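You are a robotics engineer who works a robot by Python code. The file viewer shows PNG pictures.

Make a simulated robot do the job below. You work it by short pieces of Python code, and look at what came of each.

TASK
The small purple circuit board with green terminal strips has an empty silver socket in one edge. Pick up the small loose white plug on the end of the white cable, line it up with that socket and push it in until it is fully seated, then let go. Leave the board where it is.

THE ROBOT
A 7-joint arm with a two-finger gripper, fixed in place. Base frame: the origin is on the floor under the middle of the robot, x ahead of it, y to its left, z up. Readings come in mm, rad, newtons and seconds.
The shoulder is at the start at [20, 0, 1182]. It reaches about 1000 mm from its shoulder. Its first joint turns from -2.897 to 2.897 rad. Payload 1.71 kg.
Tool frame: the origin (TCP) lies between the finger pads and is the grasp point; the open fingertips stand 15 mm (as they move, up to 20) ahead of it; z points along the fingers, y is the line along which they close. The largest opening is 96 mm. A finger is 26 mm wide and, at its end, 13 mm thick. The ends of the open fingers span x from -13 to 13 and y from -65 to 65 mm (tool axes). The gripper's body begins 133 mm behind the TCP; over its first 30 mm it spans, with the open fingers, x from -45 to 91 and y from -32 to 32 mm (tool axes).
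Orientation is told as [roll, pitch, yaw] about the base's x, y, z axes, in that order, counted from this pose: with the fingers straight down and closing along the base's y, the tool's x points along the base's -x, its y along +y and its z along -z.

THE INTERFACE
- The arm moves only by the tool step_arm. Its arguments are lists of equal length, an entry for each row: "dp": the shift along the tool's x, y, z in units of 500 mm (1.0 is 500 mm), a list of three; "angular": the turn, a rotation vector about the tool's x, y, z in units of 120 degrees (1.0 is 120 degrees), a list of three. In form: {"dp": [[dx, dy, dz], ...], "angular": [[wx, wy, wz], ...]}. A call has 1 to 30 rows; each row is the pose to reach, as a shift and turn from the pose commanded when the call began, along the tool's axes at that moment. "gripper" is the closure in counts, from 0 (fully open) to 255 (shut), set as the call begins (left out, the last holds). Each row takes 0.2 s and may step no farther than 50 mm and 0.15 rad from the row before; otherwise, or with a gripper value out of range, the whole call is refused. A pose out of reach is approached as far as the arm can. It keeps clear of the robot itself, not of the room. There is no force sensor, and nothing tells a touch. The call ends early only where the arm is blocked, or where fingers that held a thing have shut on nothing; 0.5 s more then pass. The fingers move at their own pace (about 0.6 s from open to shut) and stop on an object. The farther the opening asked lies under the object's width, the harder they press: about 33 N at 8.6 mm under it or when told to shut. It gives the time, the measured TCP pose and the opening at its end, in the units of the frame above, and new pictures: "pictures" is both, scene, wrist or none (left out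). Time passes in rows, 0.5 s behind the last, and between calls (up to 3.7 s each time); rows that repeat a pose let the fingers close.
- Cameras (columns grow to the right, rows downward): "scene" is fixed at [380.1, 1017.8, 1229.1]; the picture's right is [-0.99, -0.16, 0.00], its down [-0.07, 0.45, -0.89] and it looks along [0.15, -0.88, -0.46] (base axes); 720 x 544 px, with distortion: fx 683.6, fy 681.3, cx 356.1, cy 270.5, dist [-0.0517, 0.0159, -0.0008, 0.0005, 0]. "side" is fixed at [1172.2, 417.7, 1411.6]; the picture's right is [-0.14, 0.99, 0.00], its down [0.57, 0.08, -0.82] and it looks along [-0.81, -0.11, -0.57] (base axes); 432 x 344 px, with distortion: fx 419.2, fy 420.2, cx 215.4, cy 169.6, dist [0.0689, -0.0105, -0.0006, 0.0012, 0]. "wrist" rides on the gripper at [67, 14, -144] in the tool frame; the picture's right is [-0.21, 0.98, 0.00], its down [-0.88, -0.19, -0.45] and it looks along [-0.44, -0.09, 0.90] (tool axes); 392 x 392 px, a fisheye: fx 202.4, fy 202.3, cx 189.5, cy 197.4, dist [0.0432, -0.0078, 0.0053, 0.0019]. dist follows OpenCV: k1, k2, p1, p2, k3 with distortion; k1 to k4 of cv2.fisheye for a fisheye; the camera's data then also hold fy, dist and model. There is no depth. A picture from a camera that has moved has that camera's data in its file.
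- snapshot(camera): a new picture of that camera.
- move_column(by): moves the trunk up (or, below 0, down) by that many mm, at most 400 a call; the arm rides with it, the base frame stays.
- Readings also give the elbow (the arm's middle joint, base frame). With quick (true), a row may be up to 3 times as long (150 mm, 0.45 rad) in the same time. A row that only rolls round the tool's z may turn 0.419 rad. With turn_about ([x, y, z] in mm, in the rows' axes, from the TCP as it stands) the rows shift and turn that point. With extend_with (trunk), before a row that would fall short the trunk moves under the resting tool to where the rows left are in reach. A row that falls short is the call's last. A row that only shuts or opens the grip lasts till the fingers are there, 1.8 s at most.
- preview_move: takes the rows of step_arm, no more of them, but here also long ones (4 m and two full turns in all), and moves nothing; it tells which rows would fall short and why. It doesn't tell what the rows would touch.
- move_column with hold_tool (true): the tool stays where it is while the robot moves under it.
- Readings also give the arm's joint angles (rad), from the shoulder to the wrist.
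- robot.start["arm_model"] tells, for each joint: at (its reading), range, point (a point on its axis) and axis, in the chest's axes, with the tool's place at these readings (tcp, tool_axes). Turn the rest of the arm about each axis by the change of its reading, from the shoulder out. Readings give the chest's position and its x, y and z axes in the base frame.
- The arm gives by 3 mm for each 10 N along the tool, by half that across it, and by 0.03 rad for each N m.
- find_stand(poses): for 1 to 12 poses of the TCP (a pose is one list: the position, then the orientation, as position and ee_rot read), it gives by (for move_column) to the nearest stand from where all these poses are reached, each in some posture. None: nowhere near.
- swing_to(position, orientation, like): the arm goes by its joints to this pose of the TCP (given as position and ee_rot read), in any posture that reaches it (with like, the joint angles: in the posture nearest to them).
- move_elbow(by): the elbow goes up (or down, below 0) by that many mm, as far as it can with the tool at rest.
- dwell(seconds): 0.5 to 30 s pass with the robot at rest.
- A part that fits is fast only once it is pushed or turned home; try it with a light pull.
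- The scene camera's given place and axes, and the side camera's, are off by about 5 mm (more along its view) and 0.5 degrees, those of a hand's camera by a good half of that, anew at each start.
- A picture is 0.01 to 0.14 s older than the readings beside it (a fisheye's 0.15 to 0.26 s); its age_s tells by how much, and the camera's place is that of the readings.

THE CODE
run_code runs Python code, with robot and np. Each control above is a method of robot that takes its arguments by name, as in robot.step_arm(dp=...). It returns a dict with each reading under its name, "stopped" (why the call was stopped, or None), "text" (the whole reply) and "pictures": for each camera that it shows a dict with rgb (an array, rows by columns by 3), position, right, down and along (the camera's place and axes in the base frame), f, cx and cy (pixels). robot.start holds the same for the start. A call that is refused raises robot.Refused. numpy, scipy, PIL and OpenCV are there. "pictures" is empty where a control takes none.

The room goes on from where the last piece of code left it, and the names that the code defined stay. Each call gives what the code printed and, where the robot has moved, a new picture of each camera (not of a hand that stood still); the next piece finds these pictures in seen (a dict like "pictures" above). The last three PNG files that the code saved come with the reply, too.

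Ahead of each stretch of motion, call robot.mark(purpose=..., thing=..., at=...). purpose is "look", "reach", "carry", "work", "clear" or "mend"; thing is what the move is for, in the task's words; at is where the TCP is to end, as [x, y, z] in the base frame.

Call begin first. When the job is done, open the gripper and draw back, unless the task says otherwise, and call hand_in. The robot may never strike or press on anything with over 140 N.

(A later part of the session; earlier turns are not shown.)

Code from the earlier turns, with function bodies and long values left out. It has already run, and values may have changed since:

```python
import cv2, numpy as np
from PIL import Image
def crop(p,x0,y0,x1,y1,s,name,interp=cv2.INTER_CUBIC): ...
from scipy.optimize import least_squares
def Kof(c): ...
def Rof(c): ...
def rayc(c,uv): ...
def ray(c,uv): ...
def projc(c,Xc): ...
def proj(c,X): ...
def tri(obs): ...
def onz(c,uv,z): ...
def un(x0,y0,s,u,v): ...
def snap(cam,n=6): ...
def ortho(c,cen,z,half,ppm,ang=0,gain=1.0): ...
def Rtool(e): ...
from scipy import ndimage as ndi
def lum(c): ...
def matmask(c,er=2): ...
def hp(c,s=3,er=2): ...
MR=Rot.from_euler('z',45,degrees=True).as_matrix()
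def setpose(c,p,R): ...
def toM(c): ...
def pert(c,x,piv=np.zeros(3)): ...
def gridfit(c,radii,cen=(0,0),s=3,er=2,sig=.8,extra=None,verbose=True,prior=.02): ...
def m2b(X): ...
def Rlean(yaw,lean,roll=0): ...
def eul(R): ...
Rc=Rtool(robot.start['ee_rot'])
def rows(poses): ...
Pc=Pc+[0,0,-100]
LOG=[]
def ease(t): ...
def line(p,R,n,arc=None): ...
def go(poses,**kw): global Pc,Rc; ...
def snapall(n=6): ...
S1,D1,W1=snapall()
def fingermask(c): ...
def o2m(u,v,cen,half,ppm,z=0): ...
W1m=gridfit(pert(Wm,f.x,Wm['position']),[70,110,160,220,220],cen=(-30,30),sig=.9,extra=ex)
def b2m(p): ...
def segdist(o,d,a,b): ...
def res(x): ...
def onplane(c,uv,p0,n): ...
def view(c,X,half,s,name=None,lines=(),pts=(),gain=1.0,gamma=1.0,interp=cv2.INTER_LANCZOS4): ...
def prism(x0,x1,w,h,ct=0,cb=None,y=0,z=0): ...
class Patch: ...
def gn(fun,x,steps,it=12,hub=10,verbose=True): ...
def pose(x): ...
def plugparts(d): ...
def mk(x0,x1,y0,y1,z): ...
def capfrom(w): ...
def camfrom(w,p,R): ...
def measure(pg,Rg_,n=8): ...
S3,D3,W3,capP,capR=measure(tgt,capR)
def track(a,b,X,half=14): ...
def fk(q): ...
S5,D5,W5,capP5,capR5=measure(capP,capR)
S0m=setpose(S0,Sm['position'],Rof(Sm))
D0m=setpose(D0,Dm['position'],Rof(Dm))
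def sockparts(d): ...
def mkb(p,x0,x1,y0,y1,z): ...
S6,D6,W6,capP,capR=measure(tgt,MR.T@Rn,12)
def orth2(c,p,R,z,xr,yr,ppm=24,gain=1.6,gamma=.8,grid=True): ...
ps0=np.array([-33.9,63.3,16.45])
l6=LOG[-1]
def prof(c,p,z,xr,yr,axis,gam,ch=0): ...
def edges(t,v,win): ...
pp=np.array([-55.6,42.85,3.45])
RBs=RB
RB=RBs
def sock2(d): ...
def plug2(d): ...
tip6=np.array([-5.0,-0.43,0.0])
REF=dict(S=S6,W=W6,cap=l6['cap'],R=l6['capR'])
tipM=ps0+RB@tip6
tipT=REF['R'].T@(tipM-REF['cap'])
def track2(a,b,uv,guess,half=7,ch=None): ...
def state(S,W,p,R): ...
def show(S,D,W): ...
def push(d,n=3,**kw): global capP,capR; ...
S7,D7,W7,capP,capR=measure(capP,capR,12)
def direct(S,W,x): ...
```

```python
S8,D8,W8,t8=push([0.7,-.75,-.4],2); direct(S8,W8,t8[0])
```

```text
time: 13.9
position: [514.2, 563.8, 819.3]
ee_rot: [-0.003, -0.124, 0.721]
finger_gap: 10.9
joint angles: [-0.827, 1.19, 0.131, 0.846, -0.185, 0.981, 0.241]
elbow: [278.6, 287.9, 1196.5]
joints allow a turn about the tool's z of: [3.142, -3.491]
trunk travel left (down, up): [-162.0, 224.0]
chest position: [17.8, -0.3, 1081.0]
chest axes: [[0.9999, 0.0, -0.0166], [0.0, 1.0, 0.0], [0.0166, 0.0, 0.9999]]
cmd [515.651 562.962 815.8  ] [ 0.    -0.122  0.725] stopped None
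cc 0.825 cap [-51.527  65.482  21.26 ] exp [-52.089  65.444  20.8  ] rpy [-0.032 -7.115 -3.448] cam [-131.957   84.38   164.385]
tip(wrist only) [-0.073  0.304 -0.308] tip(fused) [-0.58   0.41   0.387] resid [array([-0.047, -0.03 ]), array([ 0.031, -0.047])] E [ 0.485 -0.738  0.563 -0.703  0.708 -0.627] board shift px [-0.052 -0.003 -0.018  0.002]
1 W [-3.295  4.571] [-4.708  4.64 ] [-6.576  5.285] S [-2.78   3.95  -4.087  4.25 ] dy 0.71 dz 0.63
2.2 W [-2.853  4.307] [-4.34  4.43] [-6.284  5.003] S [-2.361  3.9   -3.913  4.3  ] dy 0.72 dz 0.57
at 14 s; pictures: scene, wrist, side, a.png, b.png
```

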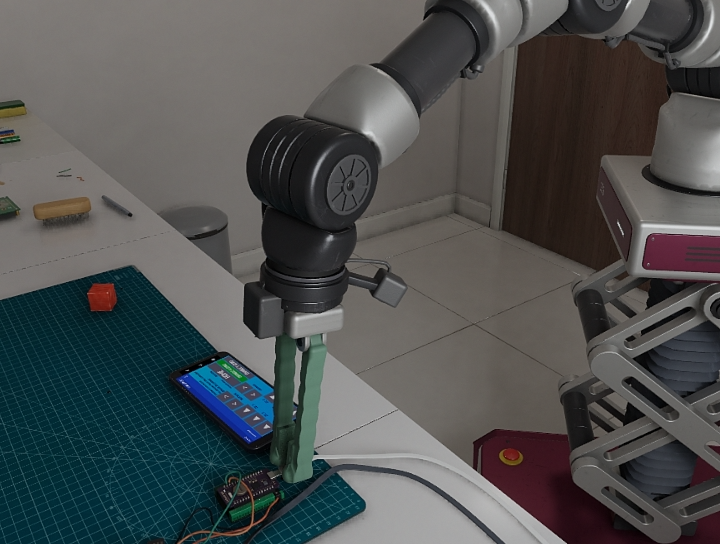

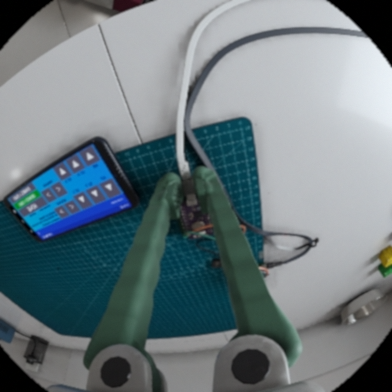

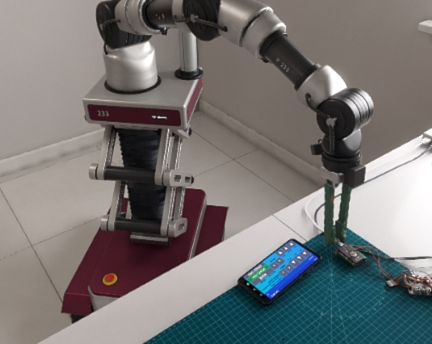

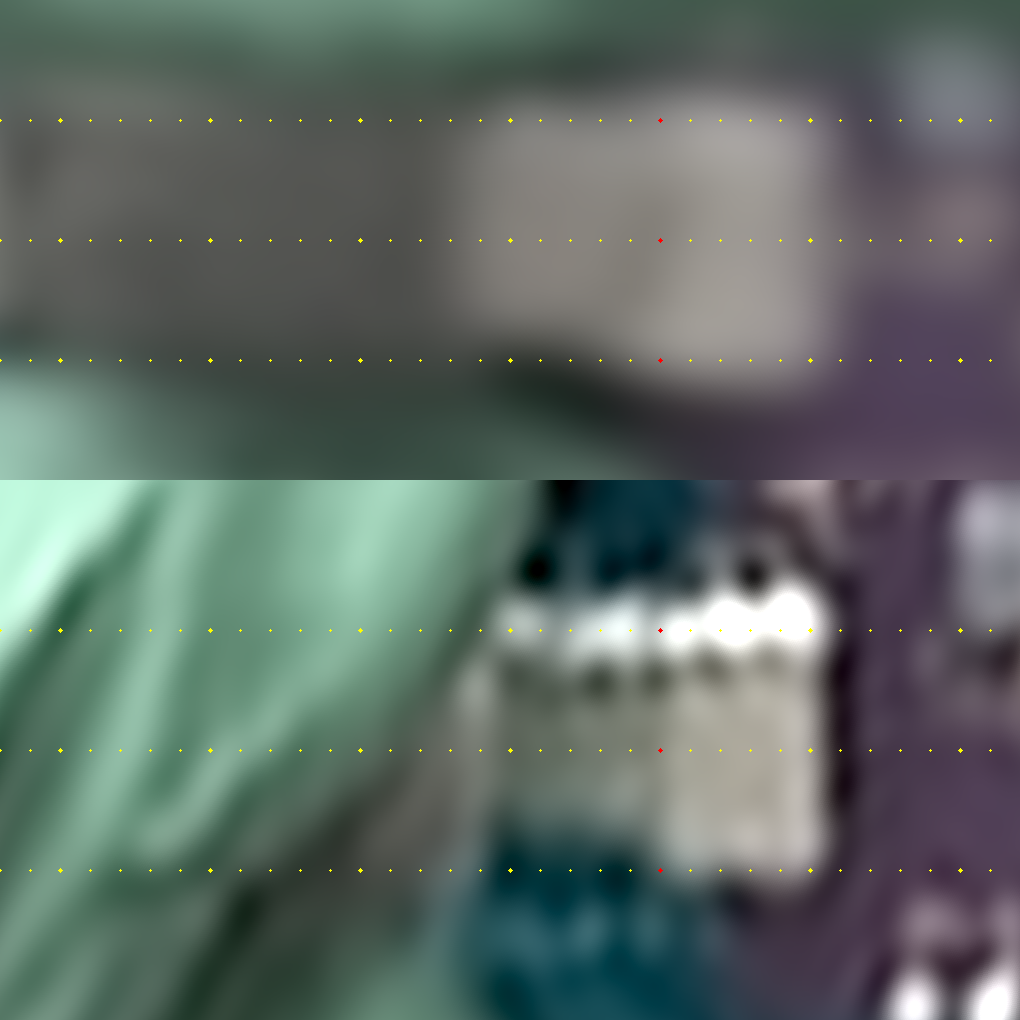

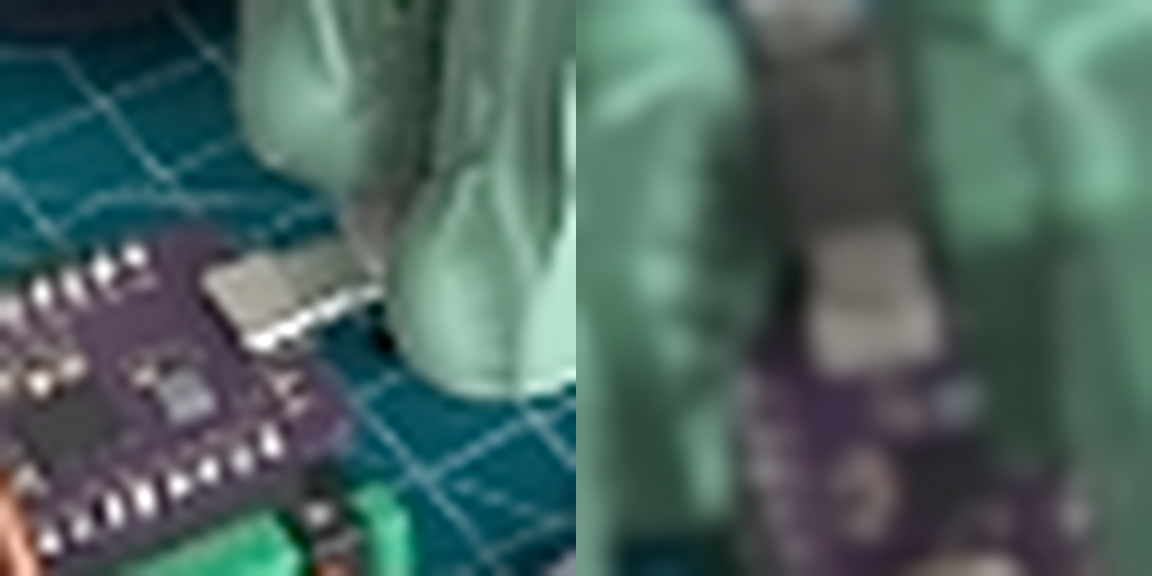

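```python
S9,D9,W9,t9=push([0,-.5,-.4],2); direct(S9,W9,t9[0])
```

```text
time: 14.6
position: [515.4, 564.0, 818.8]
ee_rot: [-0.003, -0.124, 0.721]
finger_gap: 10.9
joint angles: [-0.826, 1.192, 0.131, 0.843, -0.185, 0.983, 0.239]
elbow: [278.6, 287.9, 1196.5]
joints allow a turn about the tool's z of: [3.142, -3.491]
trunk travel left (down, up): [-162.0, 224.0]
chest position: [17.9, -0.2, 1081.0]
chest axes: [[0.9999, 0.0, -0.0167], [0.0, 1.0, -0.0001], [0.0167, 0.0001, 0.9999]]
cmd [515.983 562.588 815.4  ] [ 0.    -0.122  0.725] stopped None
cc 0.818 cap [-51.158  64.993  21.236] exp [-51.548  65.133  20.98 ] rpy [-0.037 -7.179 -3.438] cam [-131.751   83.899  164.268]
tip(wrist only) [ 0.331 -0.159 -0.312] tip(fused) [-0.121 -0.124  0.433] resid [array([0.051, 0.032]), array([-0.033,  0.051])] E [ 0.265 -0.831  0.41  -0.841  0.369 -0.5  ] board shift px [-0.261 -0.168 -0.044 -0.013]
1 W [-3.758  3.999] [-4.491  4.869] [-6.198  5.235] S [-3.377  3.55  -4.468  3.85 ] dy -0.03 dz -0.00
2.2 W [-3.316  3.69 ] [-4.084  4.552] [-5.913  4.98 ] S [-2.998  3.6   -4.307  3.85 ] dy -0.01 dz -0.12
at 15 s; pictures: scene, wrist, side, a.png, b.png
```

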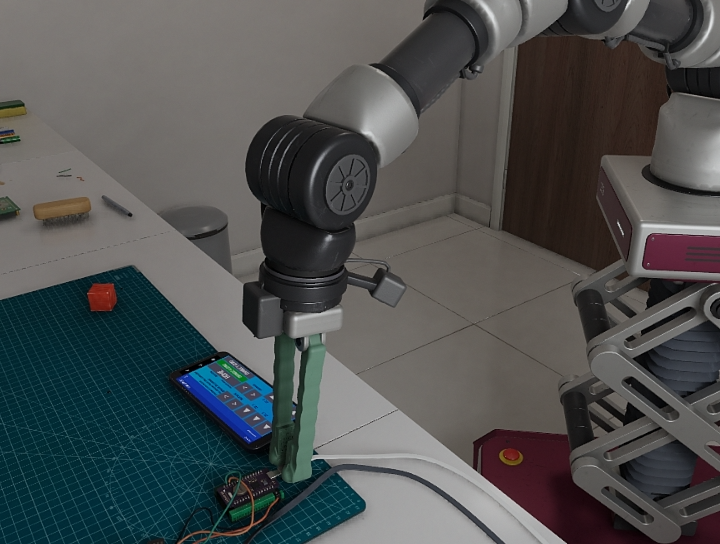

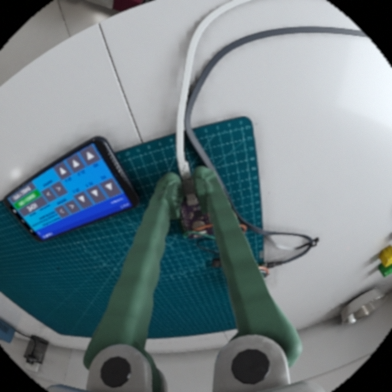

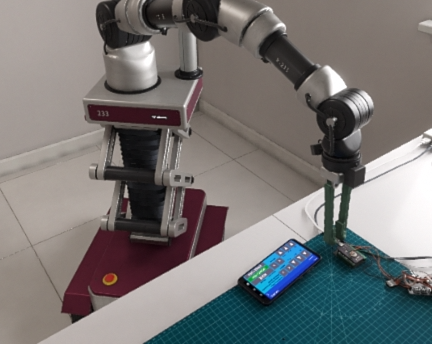

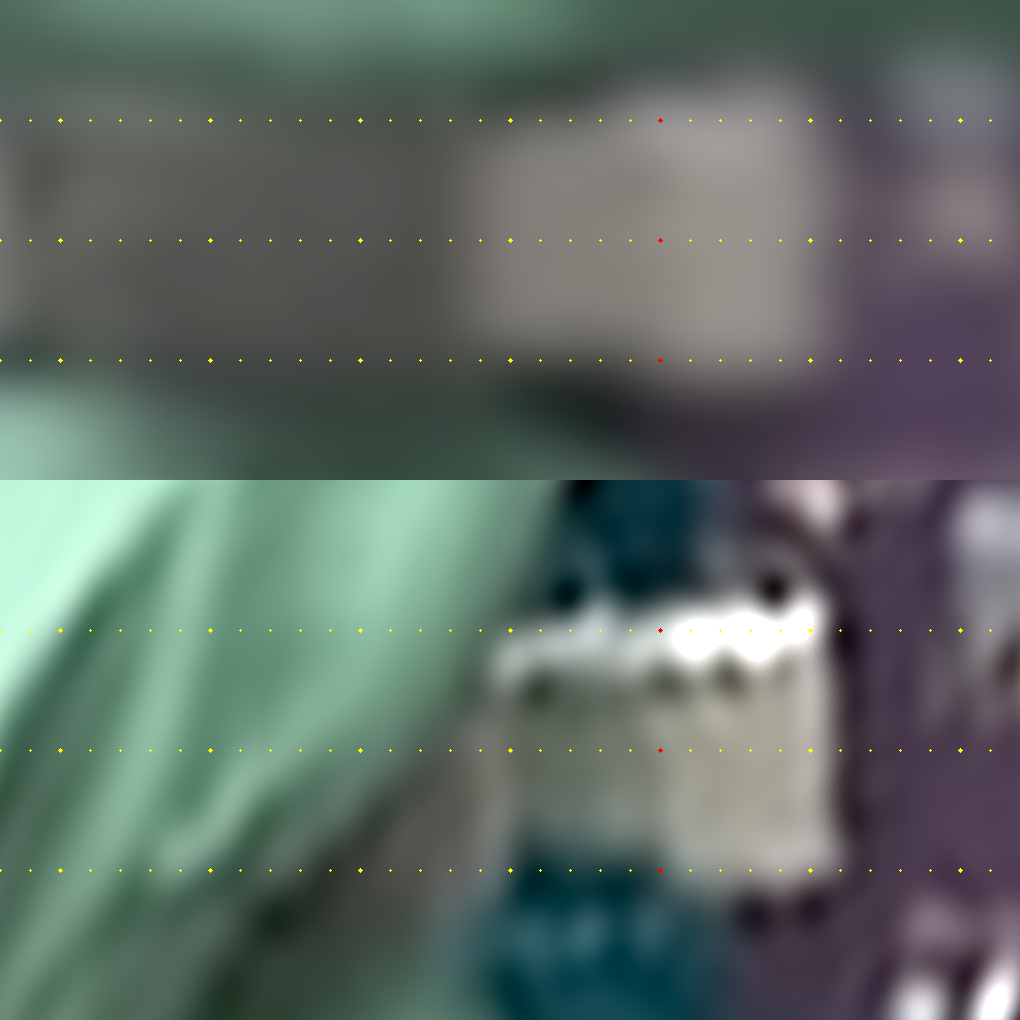

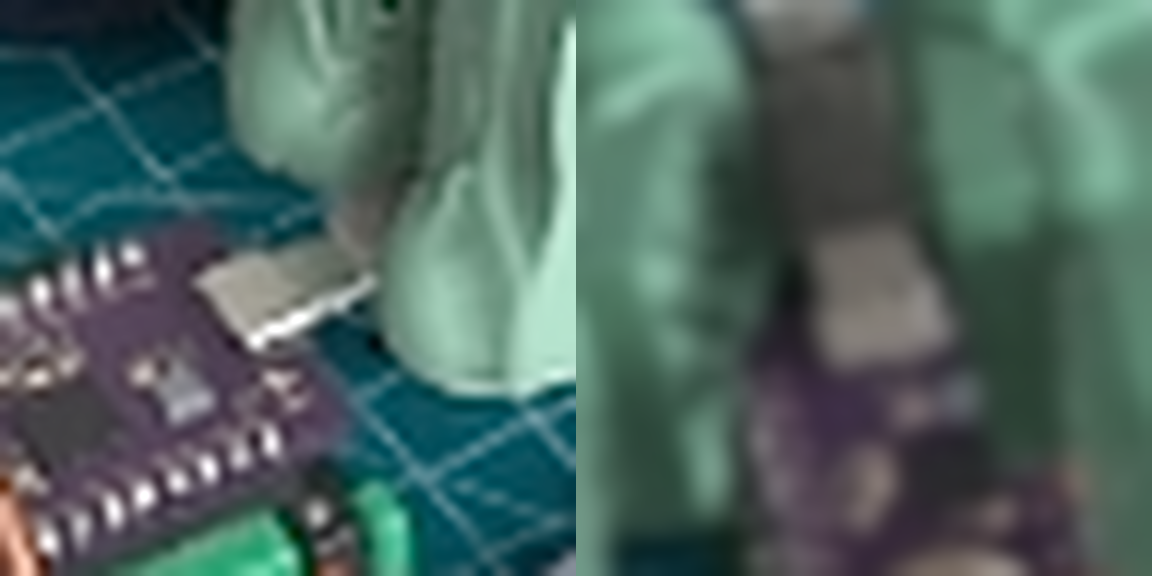

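```python
def boardpose(S,D,ref=None,x0=None,dof=6,verbose=True):
    ref=ref or (S6,D6)
    a,b=np.meshgrid(np.arange(7,50,.7),np.arange(-12.5,12.6,.7)); Q=np.c_[a.ravel(),b.ravel(),np.full(a.size,-1.2)]
    a,b=np.meshgrid(np.arange(2.5,7,.5),np.arange(-5,12.6,.5)); Q=np.r_[Q,np.c_[a.ravel(),b.ravel(),np.full(a.size,.5)]]
    a,b=np.meshgrid(np.arange(0,51,.7),np.arange(13,22,.7)); Q2=np.c_[a.ravel(),b.ravel(),np.full(a.size,-5.)]
    items=[]
    for c,c0,QQ in((S,ref[0],np.r_[Q,Q2]),(D,ref[1],Q)):
        def pre(k):
            L=np.log(lum(k)+15); return ndi.spline_filter(cv2.GaussianBlur(L,(0,0),.8)-cv2.GaussianBlur(L,(0,0),2.5))
        uv=proj(c0,ps0+QQ@RB.T); T=ndi.map_coordinates(pre(c0),uv.T[::-1],prefilter=False); items.append((c,pre(c),QQ,T))
    def f(x):
        if dof==3: x=np.array([x[0],x[1],0,0,0,x[2]])
        p,R=pose(x); return np.concatenate([ndi.map_coordinates(B,proj(c,ps0+(p+QQ@R.T)@RB.T).T[::-1],prefilter=False)-T for c,B,QQ,T in items])
    r=least_squares(f,np.zeros(dof) if x0 is None else x0,loss='cauchy',f_scale=.02)
    if verbose: print('board',dof,r.x,'cost %.3f'%r.cost)
    return r.x
for S,D in((S7,D7),(S8,D8),(S9,D9)): boardpose(S,D);boardpose(S,D,dof=3)
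def dif(a,b,X,h,s):
    c=dict(a); k=np.median(a['f32']/(b['f32']+1e-3)); c['f32']=128+4*(a['f32']-k*b['f32']); return view(c,X,h,s)
Image.fromarray(np.hstack([dif(S9,S8,ps0+[22,0,0],45,8),dif(D9,D8,ps0+[22,0,0],24,15)])).save('a.png')
```

```text
board 6 [ 0.004 -0.014 -0.002 -0.045 -0.013  0.025] cost 0.148
board 3 [ 0.003 -0.01   0.015] cost 0.148
board 6 [ 0.026 -0.008 -0.015 -0.114 -0.032  0.011] cost 0.475
board 3 [ 0.027  0.01  -0.015] cost 0.478
board 6 [ 0.044 -0.244  0.004  0.038  0.005  0.239] cost 0.906
board 3 [ 0.043 -0.252  0.246] cost 0.906
at 15 s; pictures: a.png
```

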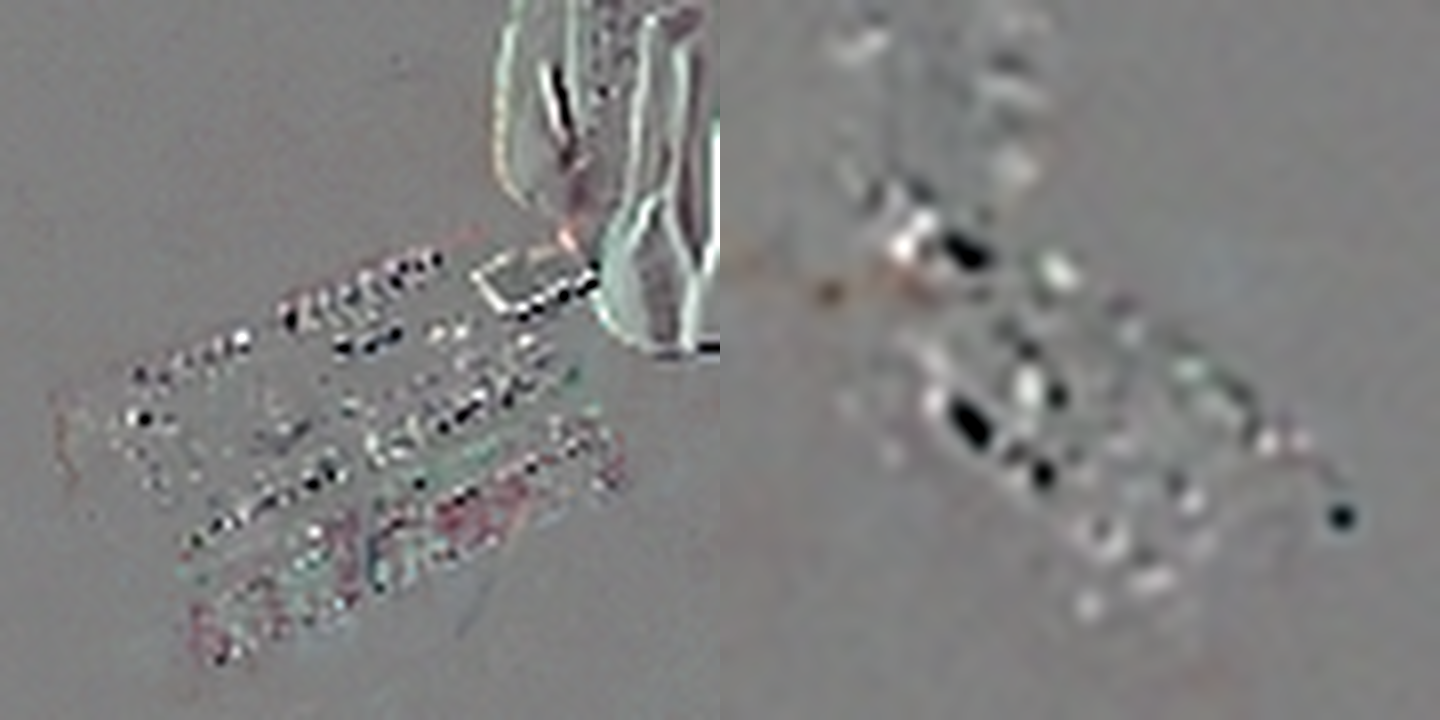

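```python
robot.mark(purpose='work',thing='white plug into the silver socket',at=[float(x) for x in Pc+MR@RB@[5.5,0,0]])
S10,D10,W10,t10=push([3.0,0.1,0],4); b10=boardpose(S10,D10)
```

```text
time: 15.7
position: [518.6, 565.4, 818.5]
ee_rot: [-0.003, -0.125, 0.719]
finger_gap: 10.9
joint angles: [-0.826, 1.203, 0.131, 0.82, -0.185, 0.995, 0.236]
elbow: [281.5, 290.2, 1191.8]
joints allow a turn about the tool's z of: [3.142, -3.491]
trunk travel left (down, up): [-162.0, 224.0]
chest position: [17.9, -0.1, 1081.0]
chest axes: [[0.9999, 0.0, -0.0167], [0.0, 1.0, -0.0001], [0.0167, 0.0001, 0.9999]]
cmd [518.162 564.653 815.4  ] [ 0.    -0.122  0.725] stopped None
cc 0.823 cap [-48.712  64.276  20.687] exp [-49.058  64.937  21.236] rpy [-0.018 -7.243 -3.444] cam [-129.466   83.15   163.632]
tip(wrist only) [ 2.821 -0.728 -0.842] tip(fused) [ 2.542 -0.789 -0.205] resid [array([0.162, 0.102]), array([-0.104,  0.162])] E [-0.015 -0.8    0.042 -0.922  0.091 -0.517] board shift px [-0.584 -0.229 -0.46   0.097]
board 6 [ 0.414 -0.376  0.279  0.023  0.32   0.373] cost 1.186
at 16 s; pictures: scene, wrist, side, a.png, b.png
```

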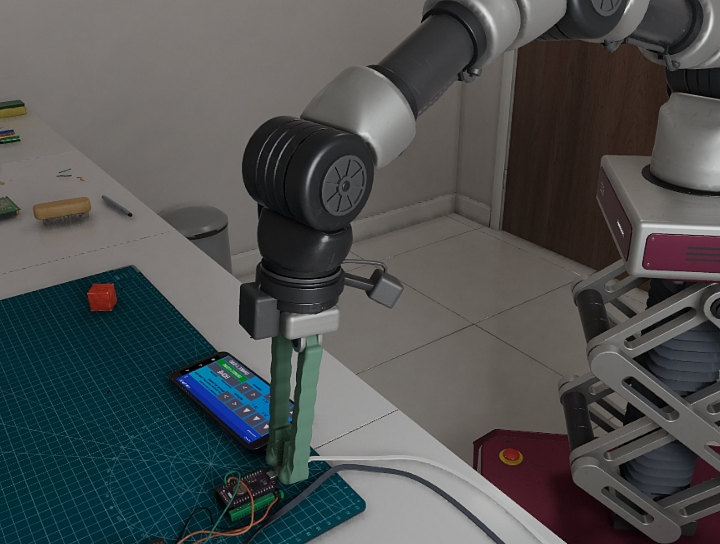

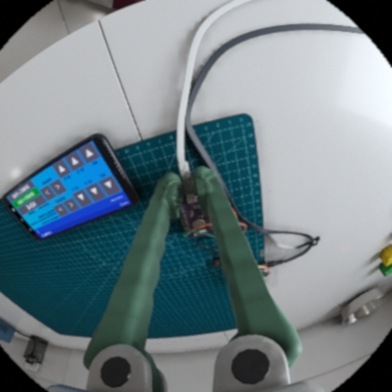

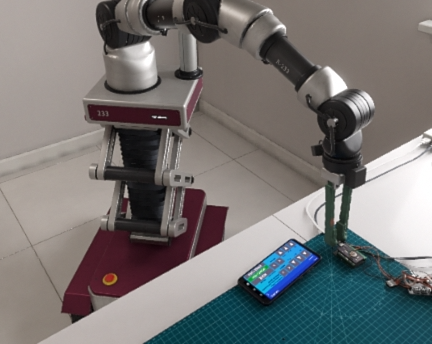

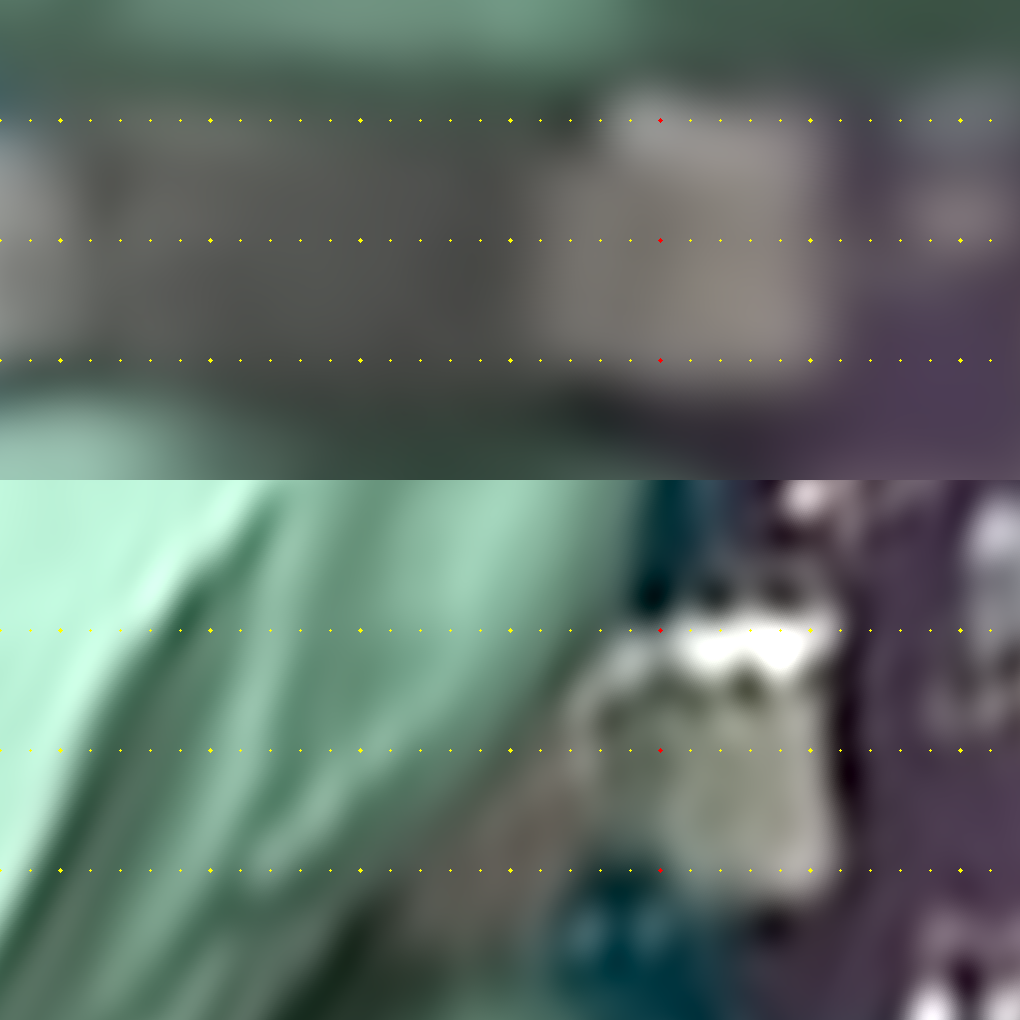

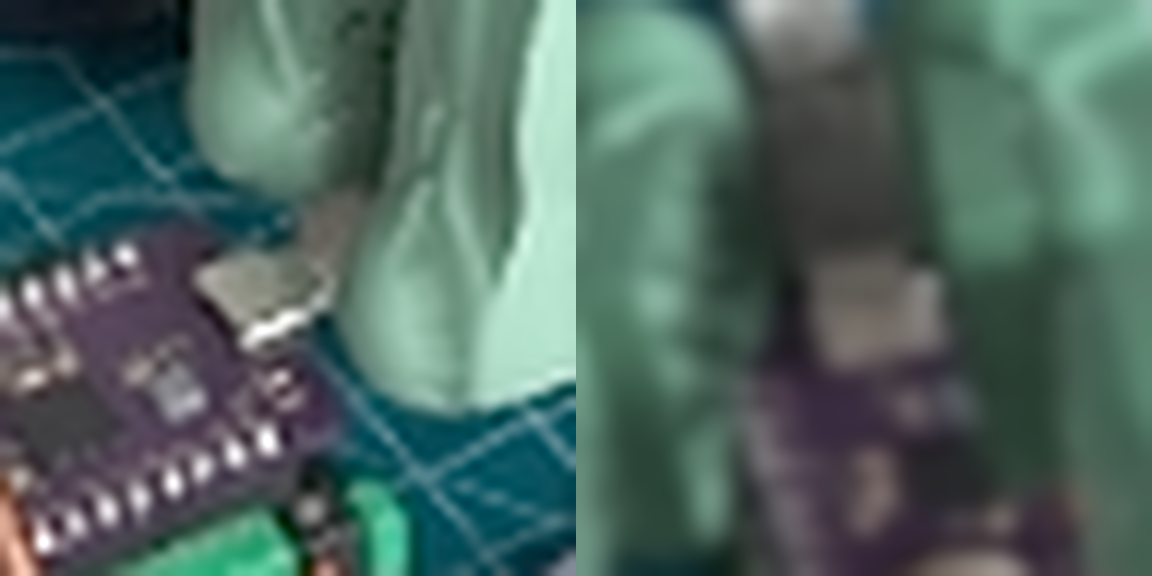

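```python
S11,D11,W11,t11=push([2.6,0.3,0],4); b11=boardpose(S11,D11,x0=b10); boardpose(S11,D11,x0=b10+[1.8,0,0,0,0,0])
```

```text
time: 16.7
position: [518.6, 566.9, 817.9]
ee_rot: [-0.002, -0.124, 0.722]
finger_gap: 10.9
joint angles: [-0.827, 1.213, 0.133, 0.798, -0.185, 1.009, 0.234]
elbow: [277.8, 290.4, 1191.4]
joints allow a turn about the tool's z of: [2.967, -3.316]
trunk travel left (down, up): [-162.0, 224.0]
chest position: [17.9, -0.1, 1081.0]
chest axes: [[0.9999, 0.0, -0.0167], [0.0, 1.0, -0.0002], [0.0167, 0.0002, 0.9999]]
cmd [519.909 566.602 815.4  ] [ 0.    -0.122  0.725] stopped None
cc 0.827 cap [-46.304  64.147  21.222] exp [-46.883  64.376  20.687] rpy [-0.049 -7.208 -3.458] cam [-126.962   83.12   164.208]
tip(wrist only) [ 5.229 -0.72  -0.317] tip(fused) [ 5.016 -0.58  -0.234] resid [array([-0.172, -0.108]), array([ 0.11 , -0.171])] E [ 0.451  0.04   0.385 -0.098  0.594  0.172] board shift px [-2.722  0.855 -2.556  1.54 ]
board 6 [ 2.576 -0.31   0.183  0.003  0.4    0.367] cost 1.573
board 6 [ 2.576 -0.31   0.184  0.003  0.401  0.367] cost 1.573
at 17 s; pictures: scene, wrist, side, a.png, b.png
```

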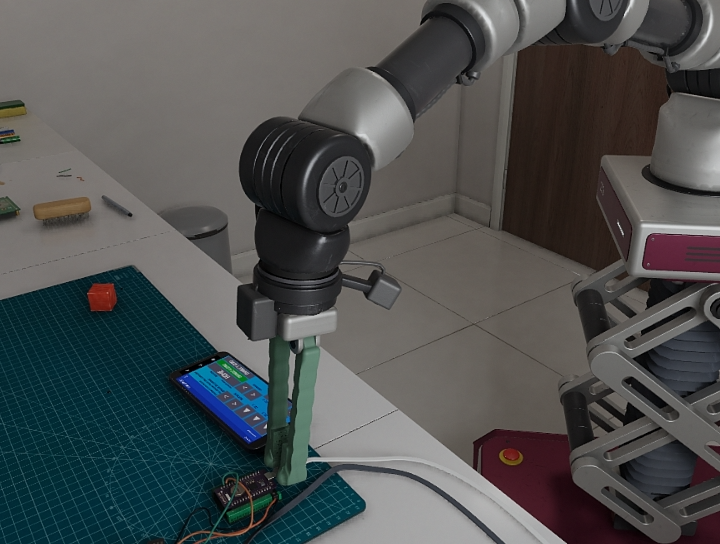

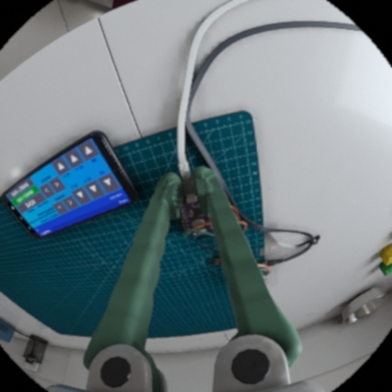

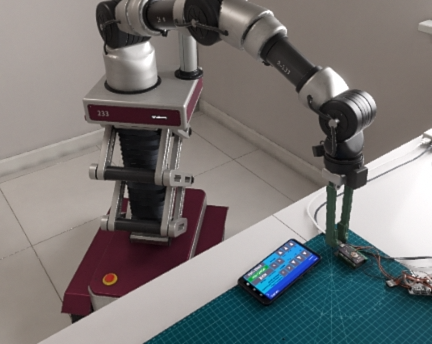

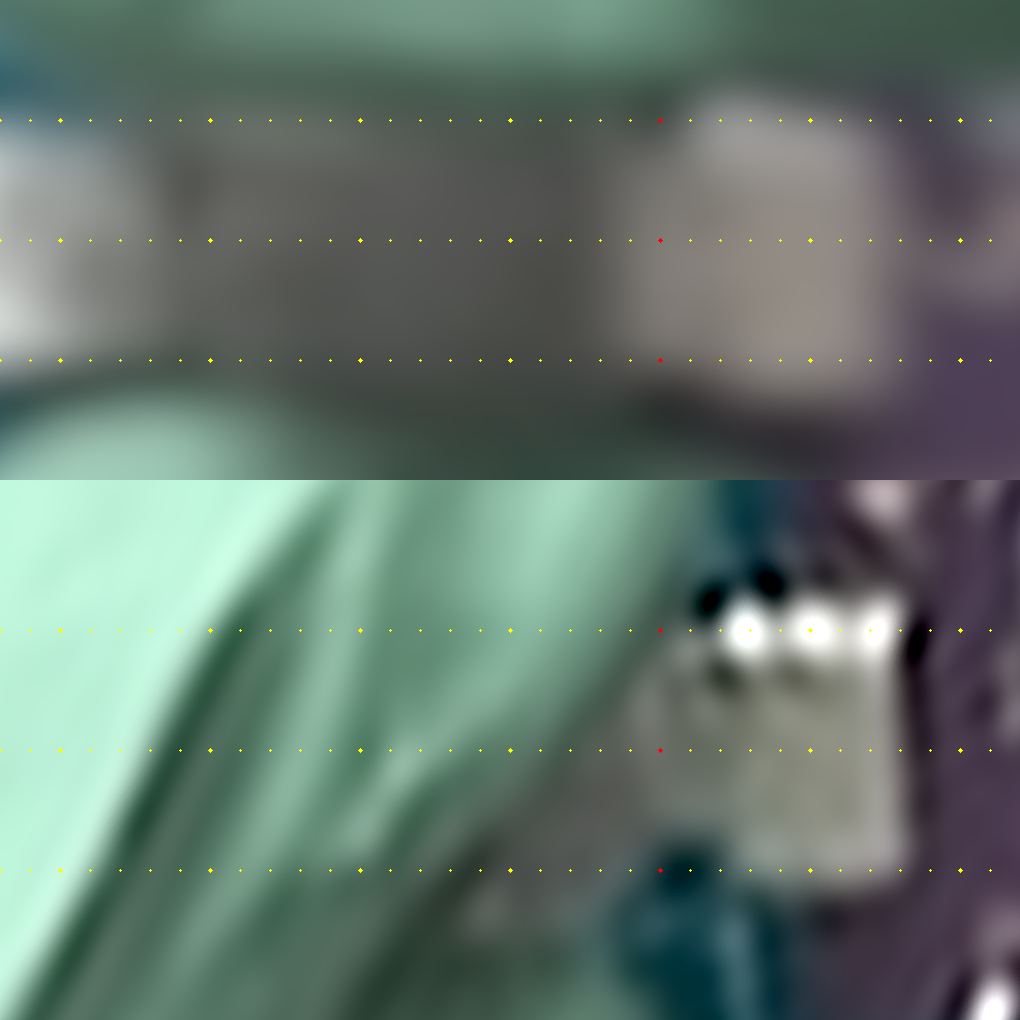

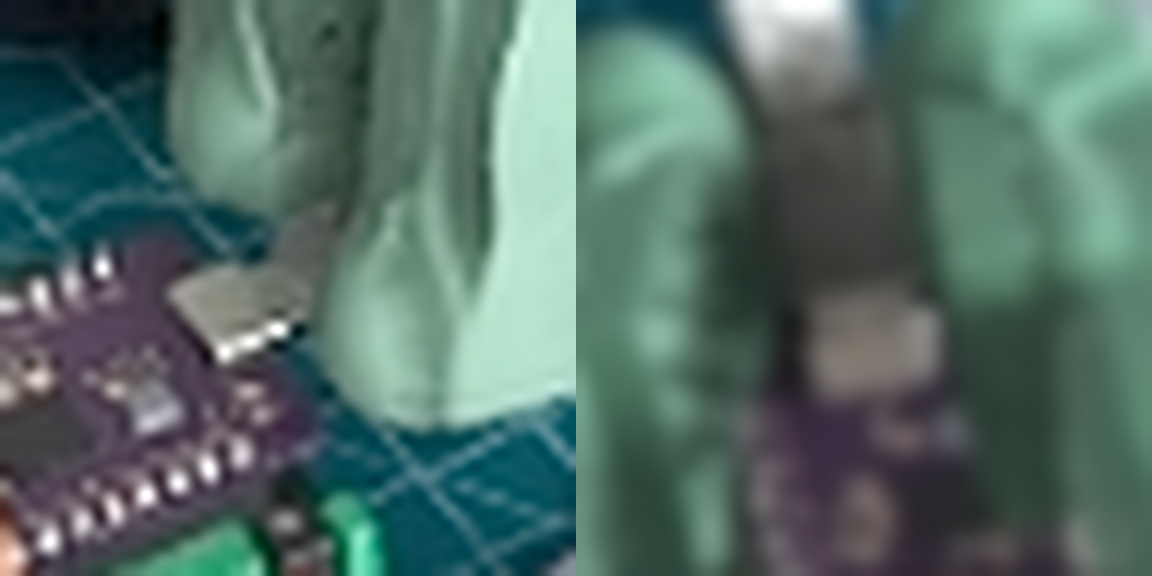

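```python
pp=np.array([-55.6,42.85,3.3]); I3=np.eye(3)
Image.fromarray(np.vstack([orth2(c,pp,I3,.9,(-24,6),7,28,g,.8) for c,g in((S0m,1.3),(S3,2.2),(W3,1.8))])).save('a.png')
Image.fromarray(np.vstack([orth2(c,ps0,RB,.5,(-29,7),7,28,g,.8) for c,g in((S6,2.2),(W6,1.8))]+[orth2(S11,ps0+RB@[10,0,0],RB,.5,(-29,7),7,28,2.2,.8)])).save('b.png')
Image.fromarray(np.hstack([view(S0m,pp-[4,0,0],11,26,gain=1.3,gamma=.8,interp=cv2.INTER_NEAREST),view(S11,ps0+[1,0,0],11,26,gain=2,gamma=.8,interp=cv2.INTER_NEAREST)])).save('c.png')
for w in(W5,W7,W8,W9,W10,W11): print('relief, body rear, finger in wrist vs W6',track2(W6,w,(184,166),[0,0],5,0),track2(W6,w,(187,179),[0,0],3,0),track2(W6,w,(204,173),[0,0],5,0))
```

```text
relief, body rear, finger in wrist vs W6 [-0.177 -0.45 ] [-0.844 -0.517] [-0.196  0.374]
relief, body rear, finger in wrist vs W6 [-0.022  0.101] [-0.06  -0.085] [-0.067 -0.057]
relief, body rear, finger in wrist vs W6 [-0.018  0.063] [ 0.006 -0.127] [-0.057  0.017]
relief, body rear, finger in wrist vs W6 [-0.04   0.073] [-0.086 -0.072] [-0.133  0.078]
relief, body rear, finger in wrist vs W6 [-0.025  0.068] [-0.096  0.018] [-0.234  0.211]
relief, body rear, finger in wrist vs W6 [-0.004 -0.04 ] [-0.022  0.069] [-0.224  0.279]
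at 17 s; pictures: a.png, b.png, c.png
```

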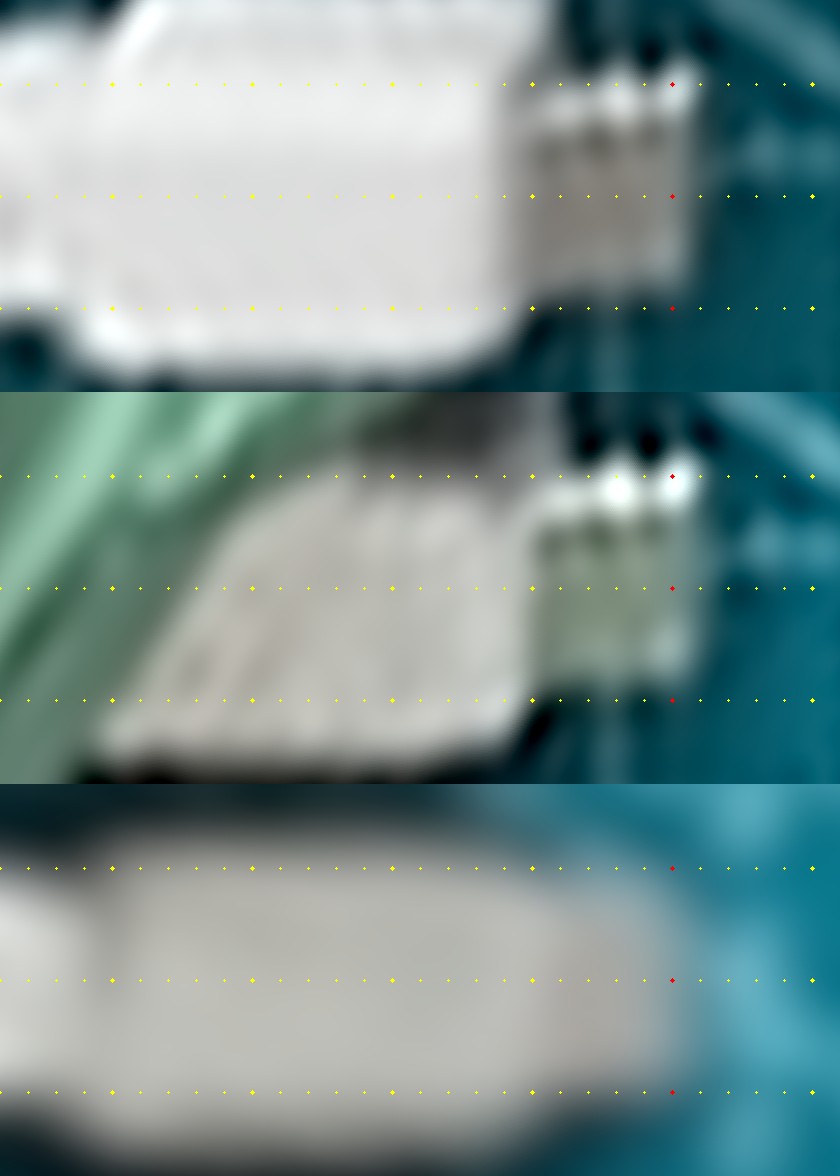

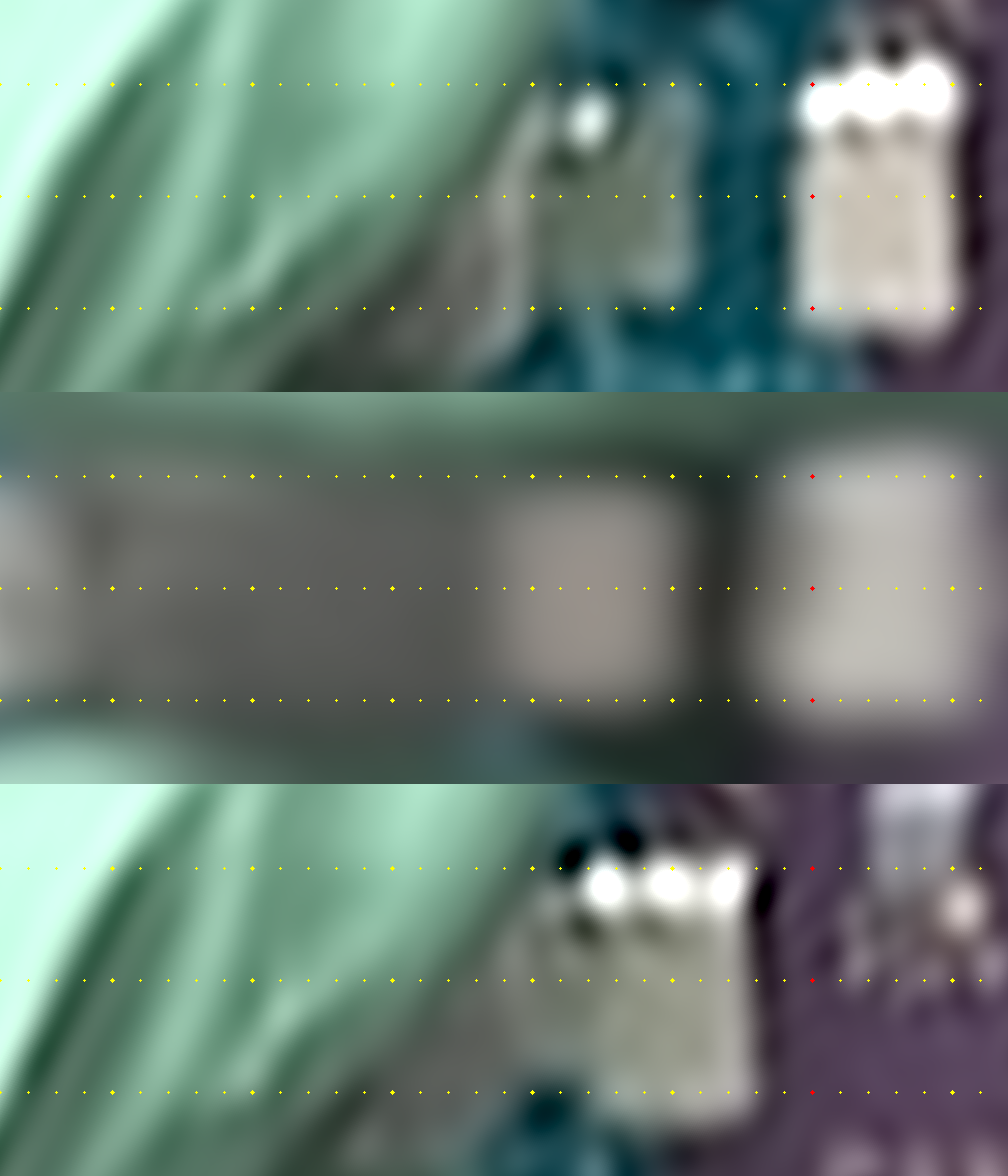

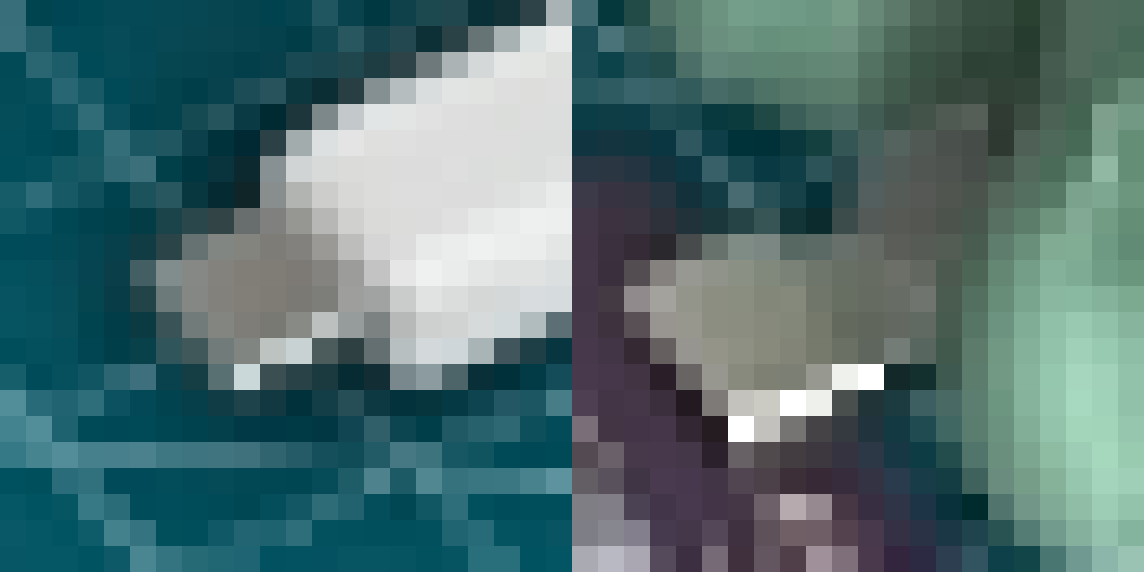

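```python
robot.mark(purpose='work',thing='white plug: light pull to check it is seated',at=[float(x) for x in Pc+MR@RB@[-2.5,0,0]])
S12,D12,W12,t12=push([-2.5,0,0],4); b12=boardpose(S12,D12,x0=b11); b12b=boardpose(S12,D12,x0=b11+[t12[0]-t11[0],0,0,0,0,0])
```

```text
time: 17.8
position: [517.5, 565.5, 819.2]
ee_rot: [-0.001, -0.126, 0.723]
finger_gap: 10.9
joint angles: [-0.827, 1.204, 0.131, 0.817, -0.185, 0.995, 0.236]
elbow: [278.9, 288.7, 1192.0]
joints allow a turn about the tool's z of: [2.967, -3.491]
trunk travel left (down, up): [-162.0, 224.0]
chest position: [17.9, -0.1, 1081.0]
chest axes: [[0.9999, 0.0, -0.0167], [0.0, 1.0, -0.0001], [0.0167, 0.0001, 0.9999]]
cmd [518.038 564.944 815.4  ] [ 0.    -0.122  0.725] stopped None
cc 0.82 cap [-47.537  64.272  21.082] exp [-48.051  64.253  21.222] rpy [-0.034 -7.196 -3.433] cam [-128.174   83.166  164.09 ]
tip(wrist only) [ 3.991 -0.66  -0.462] tip(fused) [ 3.395 -0.346 -0.06 ] resid [array([-0.358, -0.225]), array([ 0.23 , -0.358])] E [ 0.914 -0.158  1.092 -0.233  1.09  -0.038] board shift px [-2.349  0.753 -2.07   1.374]
board 6 [ 2.21  -0.334  0.122 -0.102  0.267  0.581] cost 1.396
board 6 [ 2.21  -0.334  0.122 -0.102  0.267  0.582] cost 1.396
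at 18 s; pictures: scene, wrist, side, a.png, b.png
```

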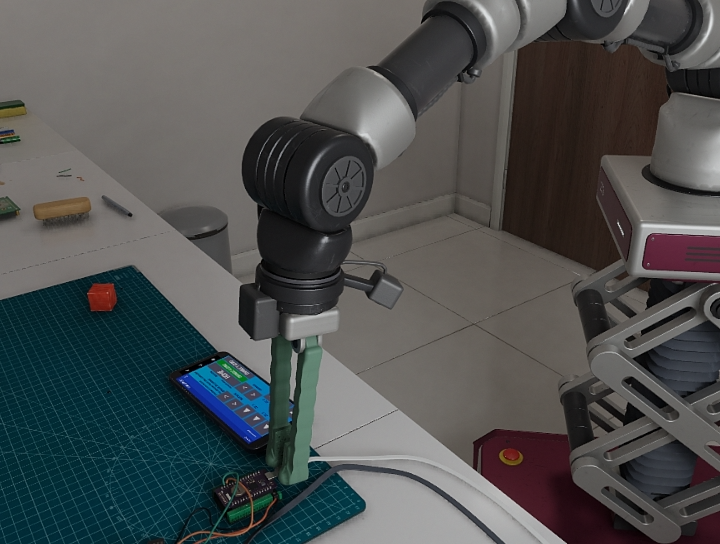

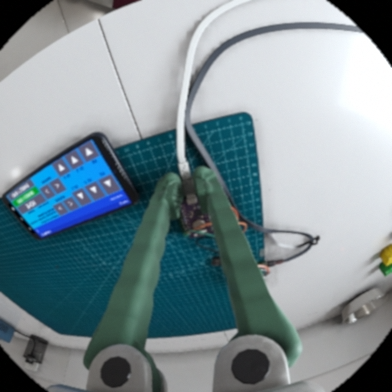

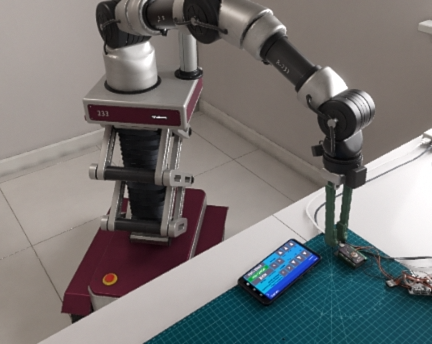

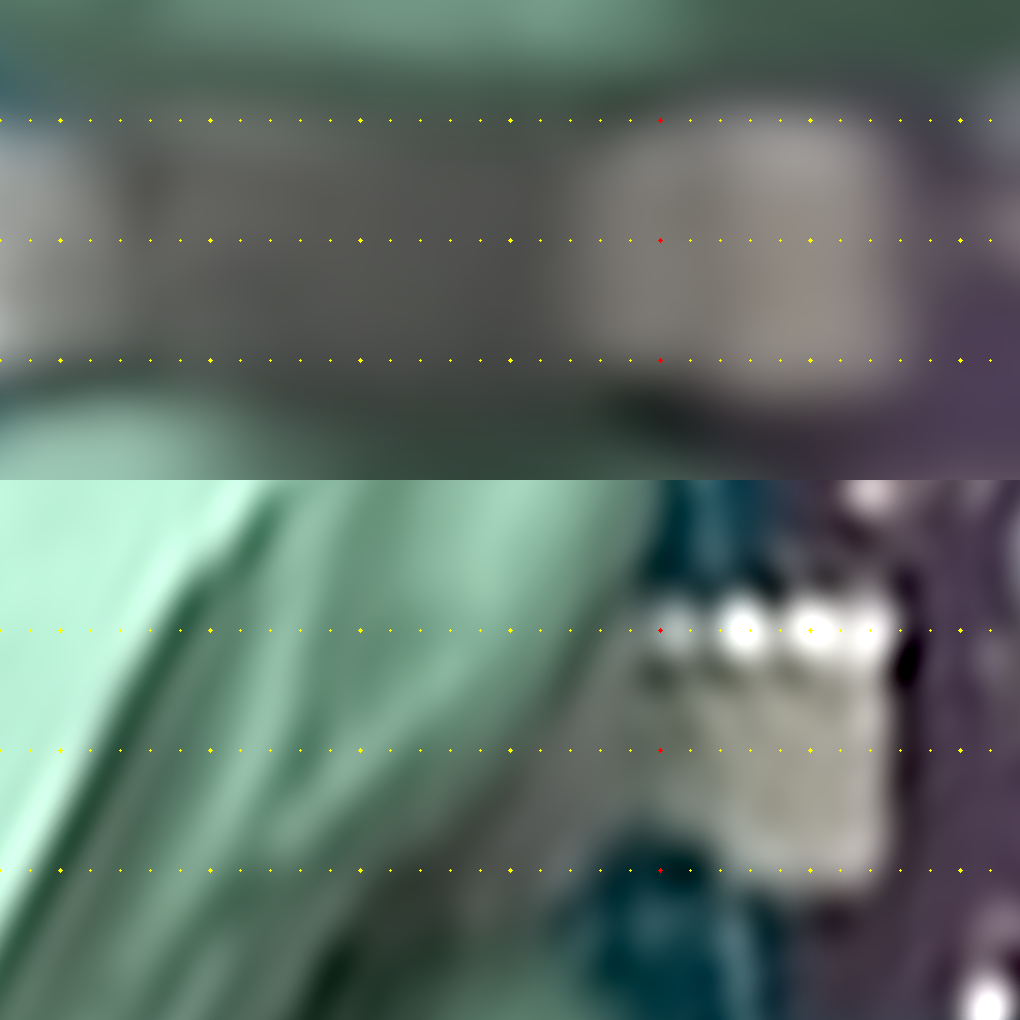

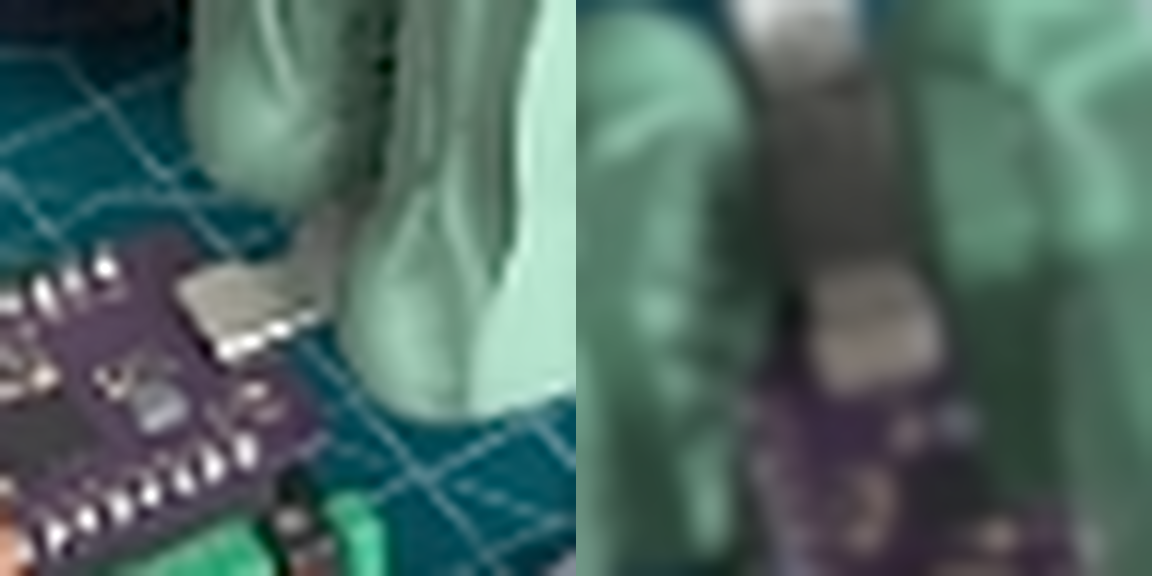

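```python
for S,D,b in((S10,D10,b10),(S11,D11,b11),(S12,D12,b12)):
    boardpose(S,D,x0=b); boardpose(S,D,x0=b[[0,1,5]],dof=3)
print('pairs'); boardpose(S10,D10,ref=(S9,D9)); boardpose(S11,D11,ref=(S10,D10),x0=b11-b10); boardpose(S12,D12,ref=(S11,D11))
Image.fromarray(np.vstack([np.hstack([dif(a,b,ps0+[22,0,0],20,12) for a,b in pr]) for pr in(((D8,D6),(D9,D8),(D10,D9)),((D10,D6),(D11,D10),(D12,D11)))])).save('a.png')
Image.fromarray(np.hstack([dif(a,b,ps0+[22,0,0],45,8) for a,b in((S10,S9),(S12,S11))])).save('b.png')
g=tri([(S1,un(220,330,7,428,1135)),(W1m,un(100,80,5,740,545))]); print('terminal end',RB.T@(g[0]-ps0),g)
Image.fromarray(np.hstack([view(D0m,ps0+[15,0,-5],20,18,gain=1.5,gamma=.6),view(W3,ps0+[0,-10,-5],20,18,gain=2.5,gamma=.6)])).save('c.png')
```

```text
board 6 [ 0.414 -0.376  0.279  0.023  0.32   0.373] cost 1.186
board 3 [ 0.386 -0.601  0.6  ] cost 1.209
board 6 [ 2.576 -0.31   0.183  0.003  0.4    0.367] cost 1.573
board 3 [ 2.581 -0.402  0.557] cost 1.586
board 6 [ 2.21  -0.334  0.122 -0.102  0.267  0.582] cost 1.396
board 3 [ 2.209 -0.395  0.73 ] cost 1.404
pairs
board 6 [ 0.347 -0.142  0.203  0.1    0.245  0.131] cost 1.101
board 6 [ 2.142 -0.082 -0.186 -0.311 -0.046  0.276] cost 1.664
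board 6 [-0.385 -0.139 -0.202  0.012 -0.243  0.229] cost 1.219
terminal end [ 1.253 16.504 -7.152] (array([-31.656,  79.699,   9.298]), [array([0.588, 0.198]), array([-0.253,  0.408])])
at 18 s; pictures: a.png, b.png, c.png
```

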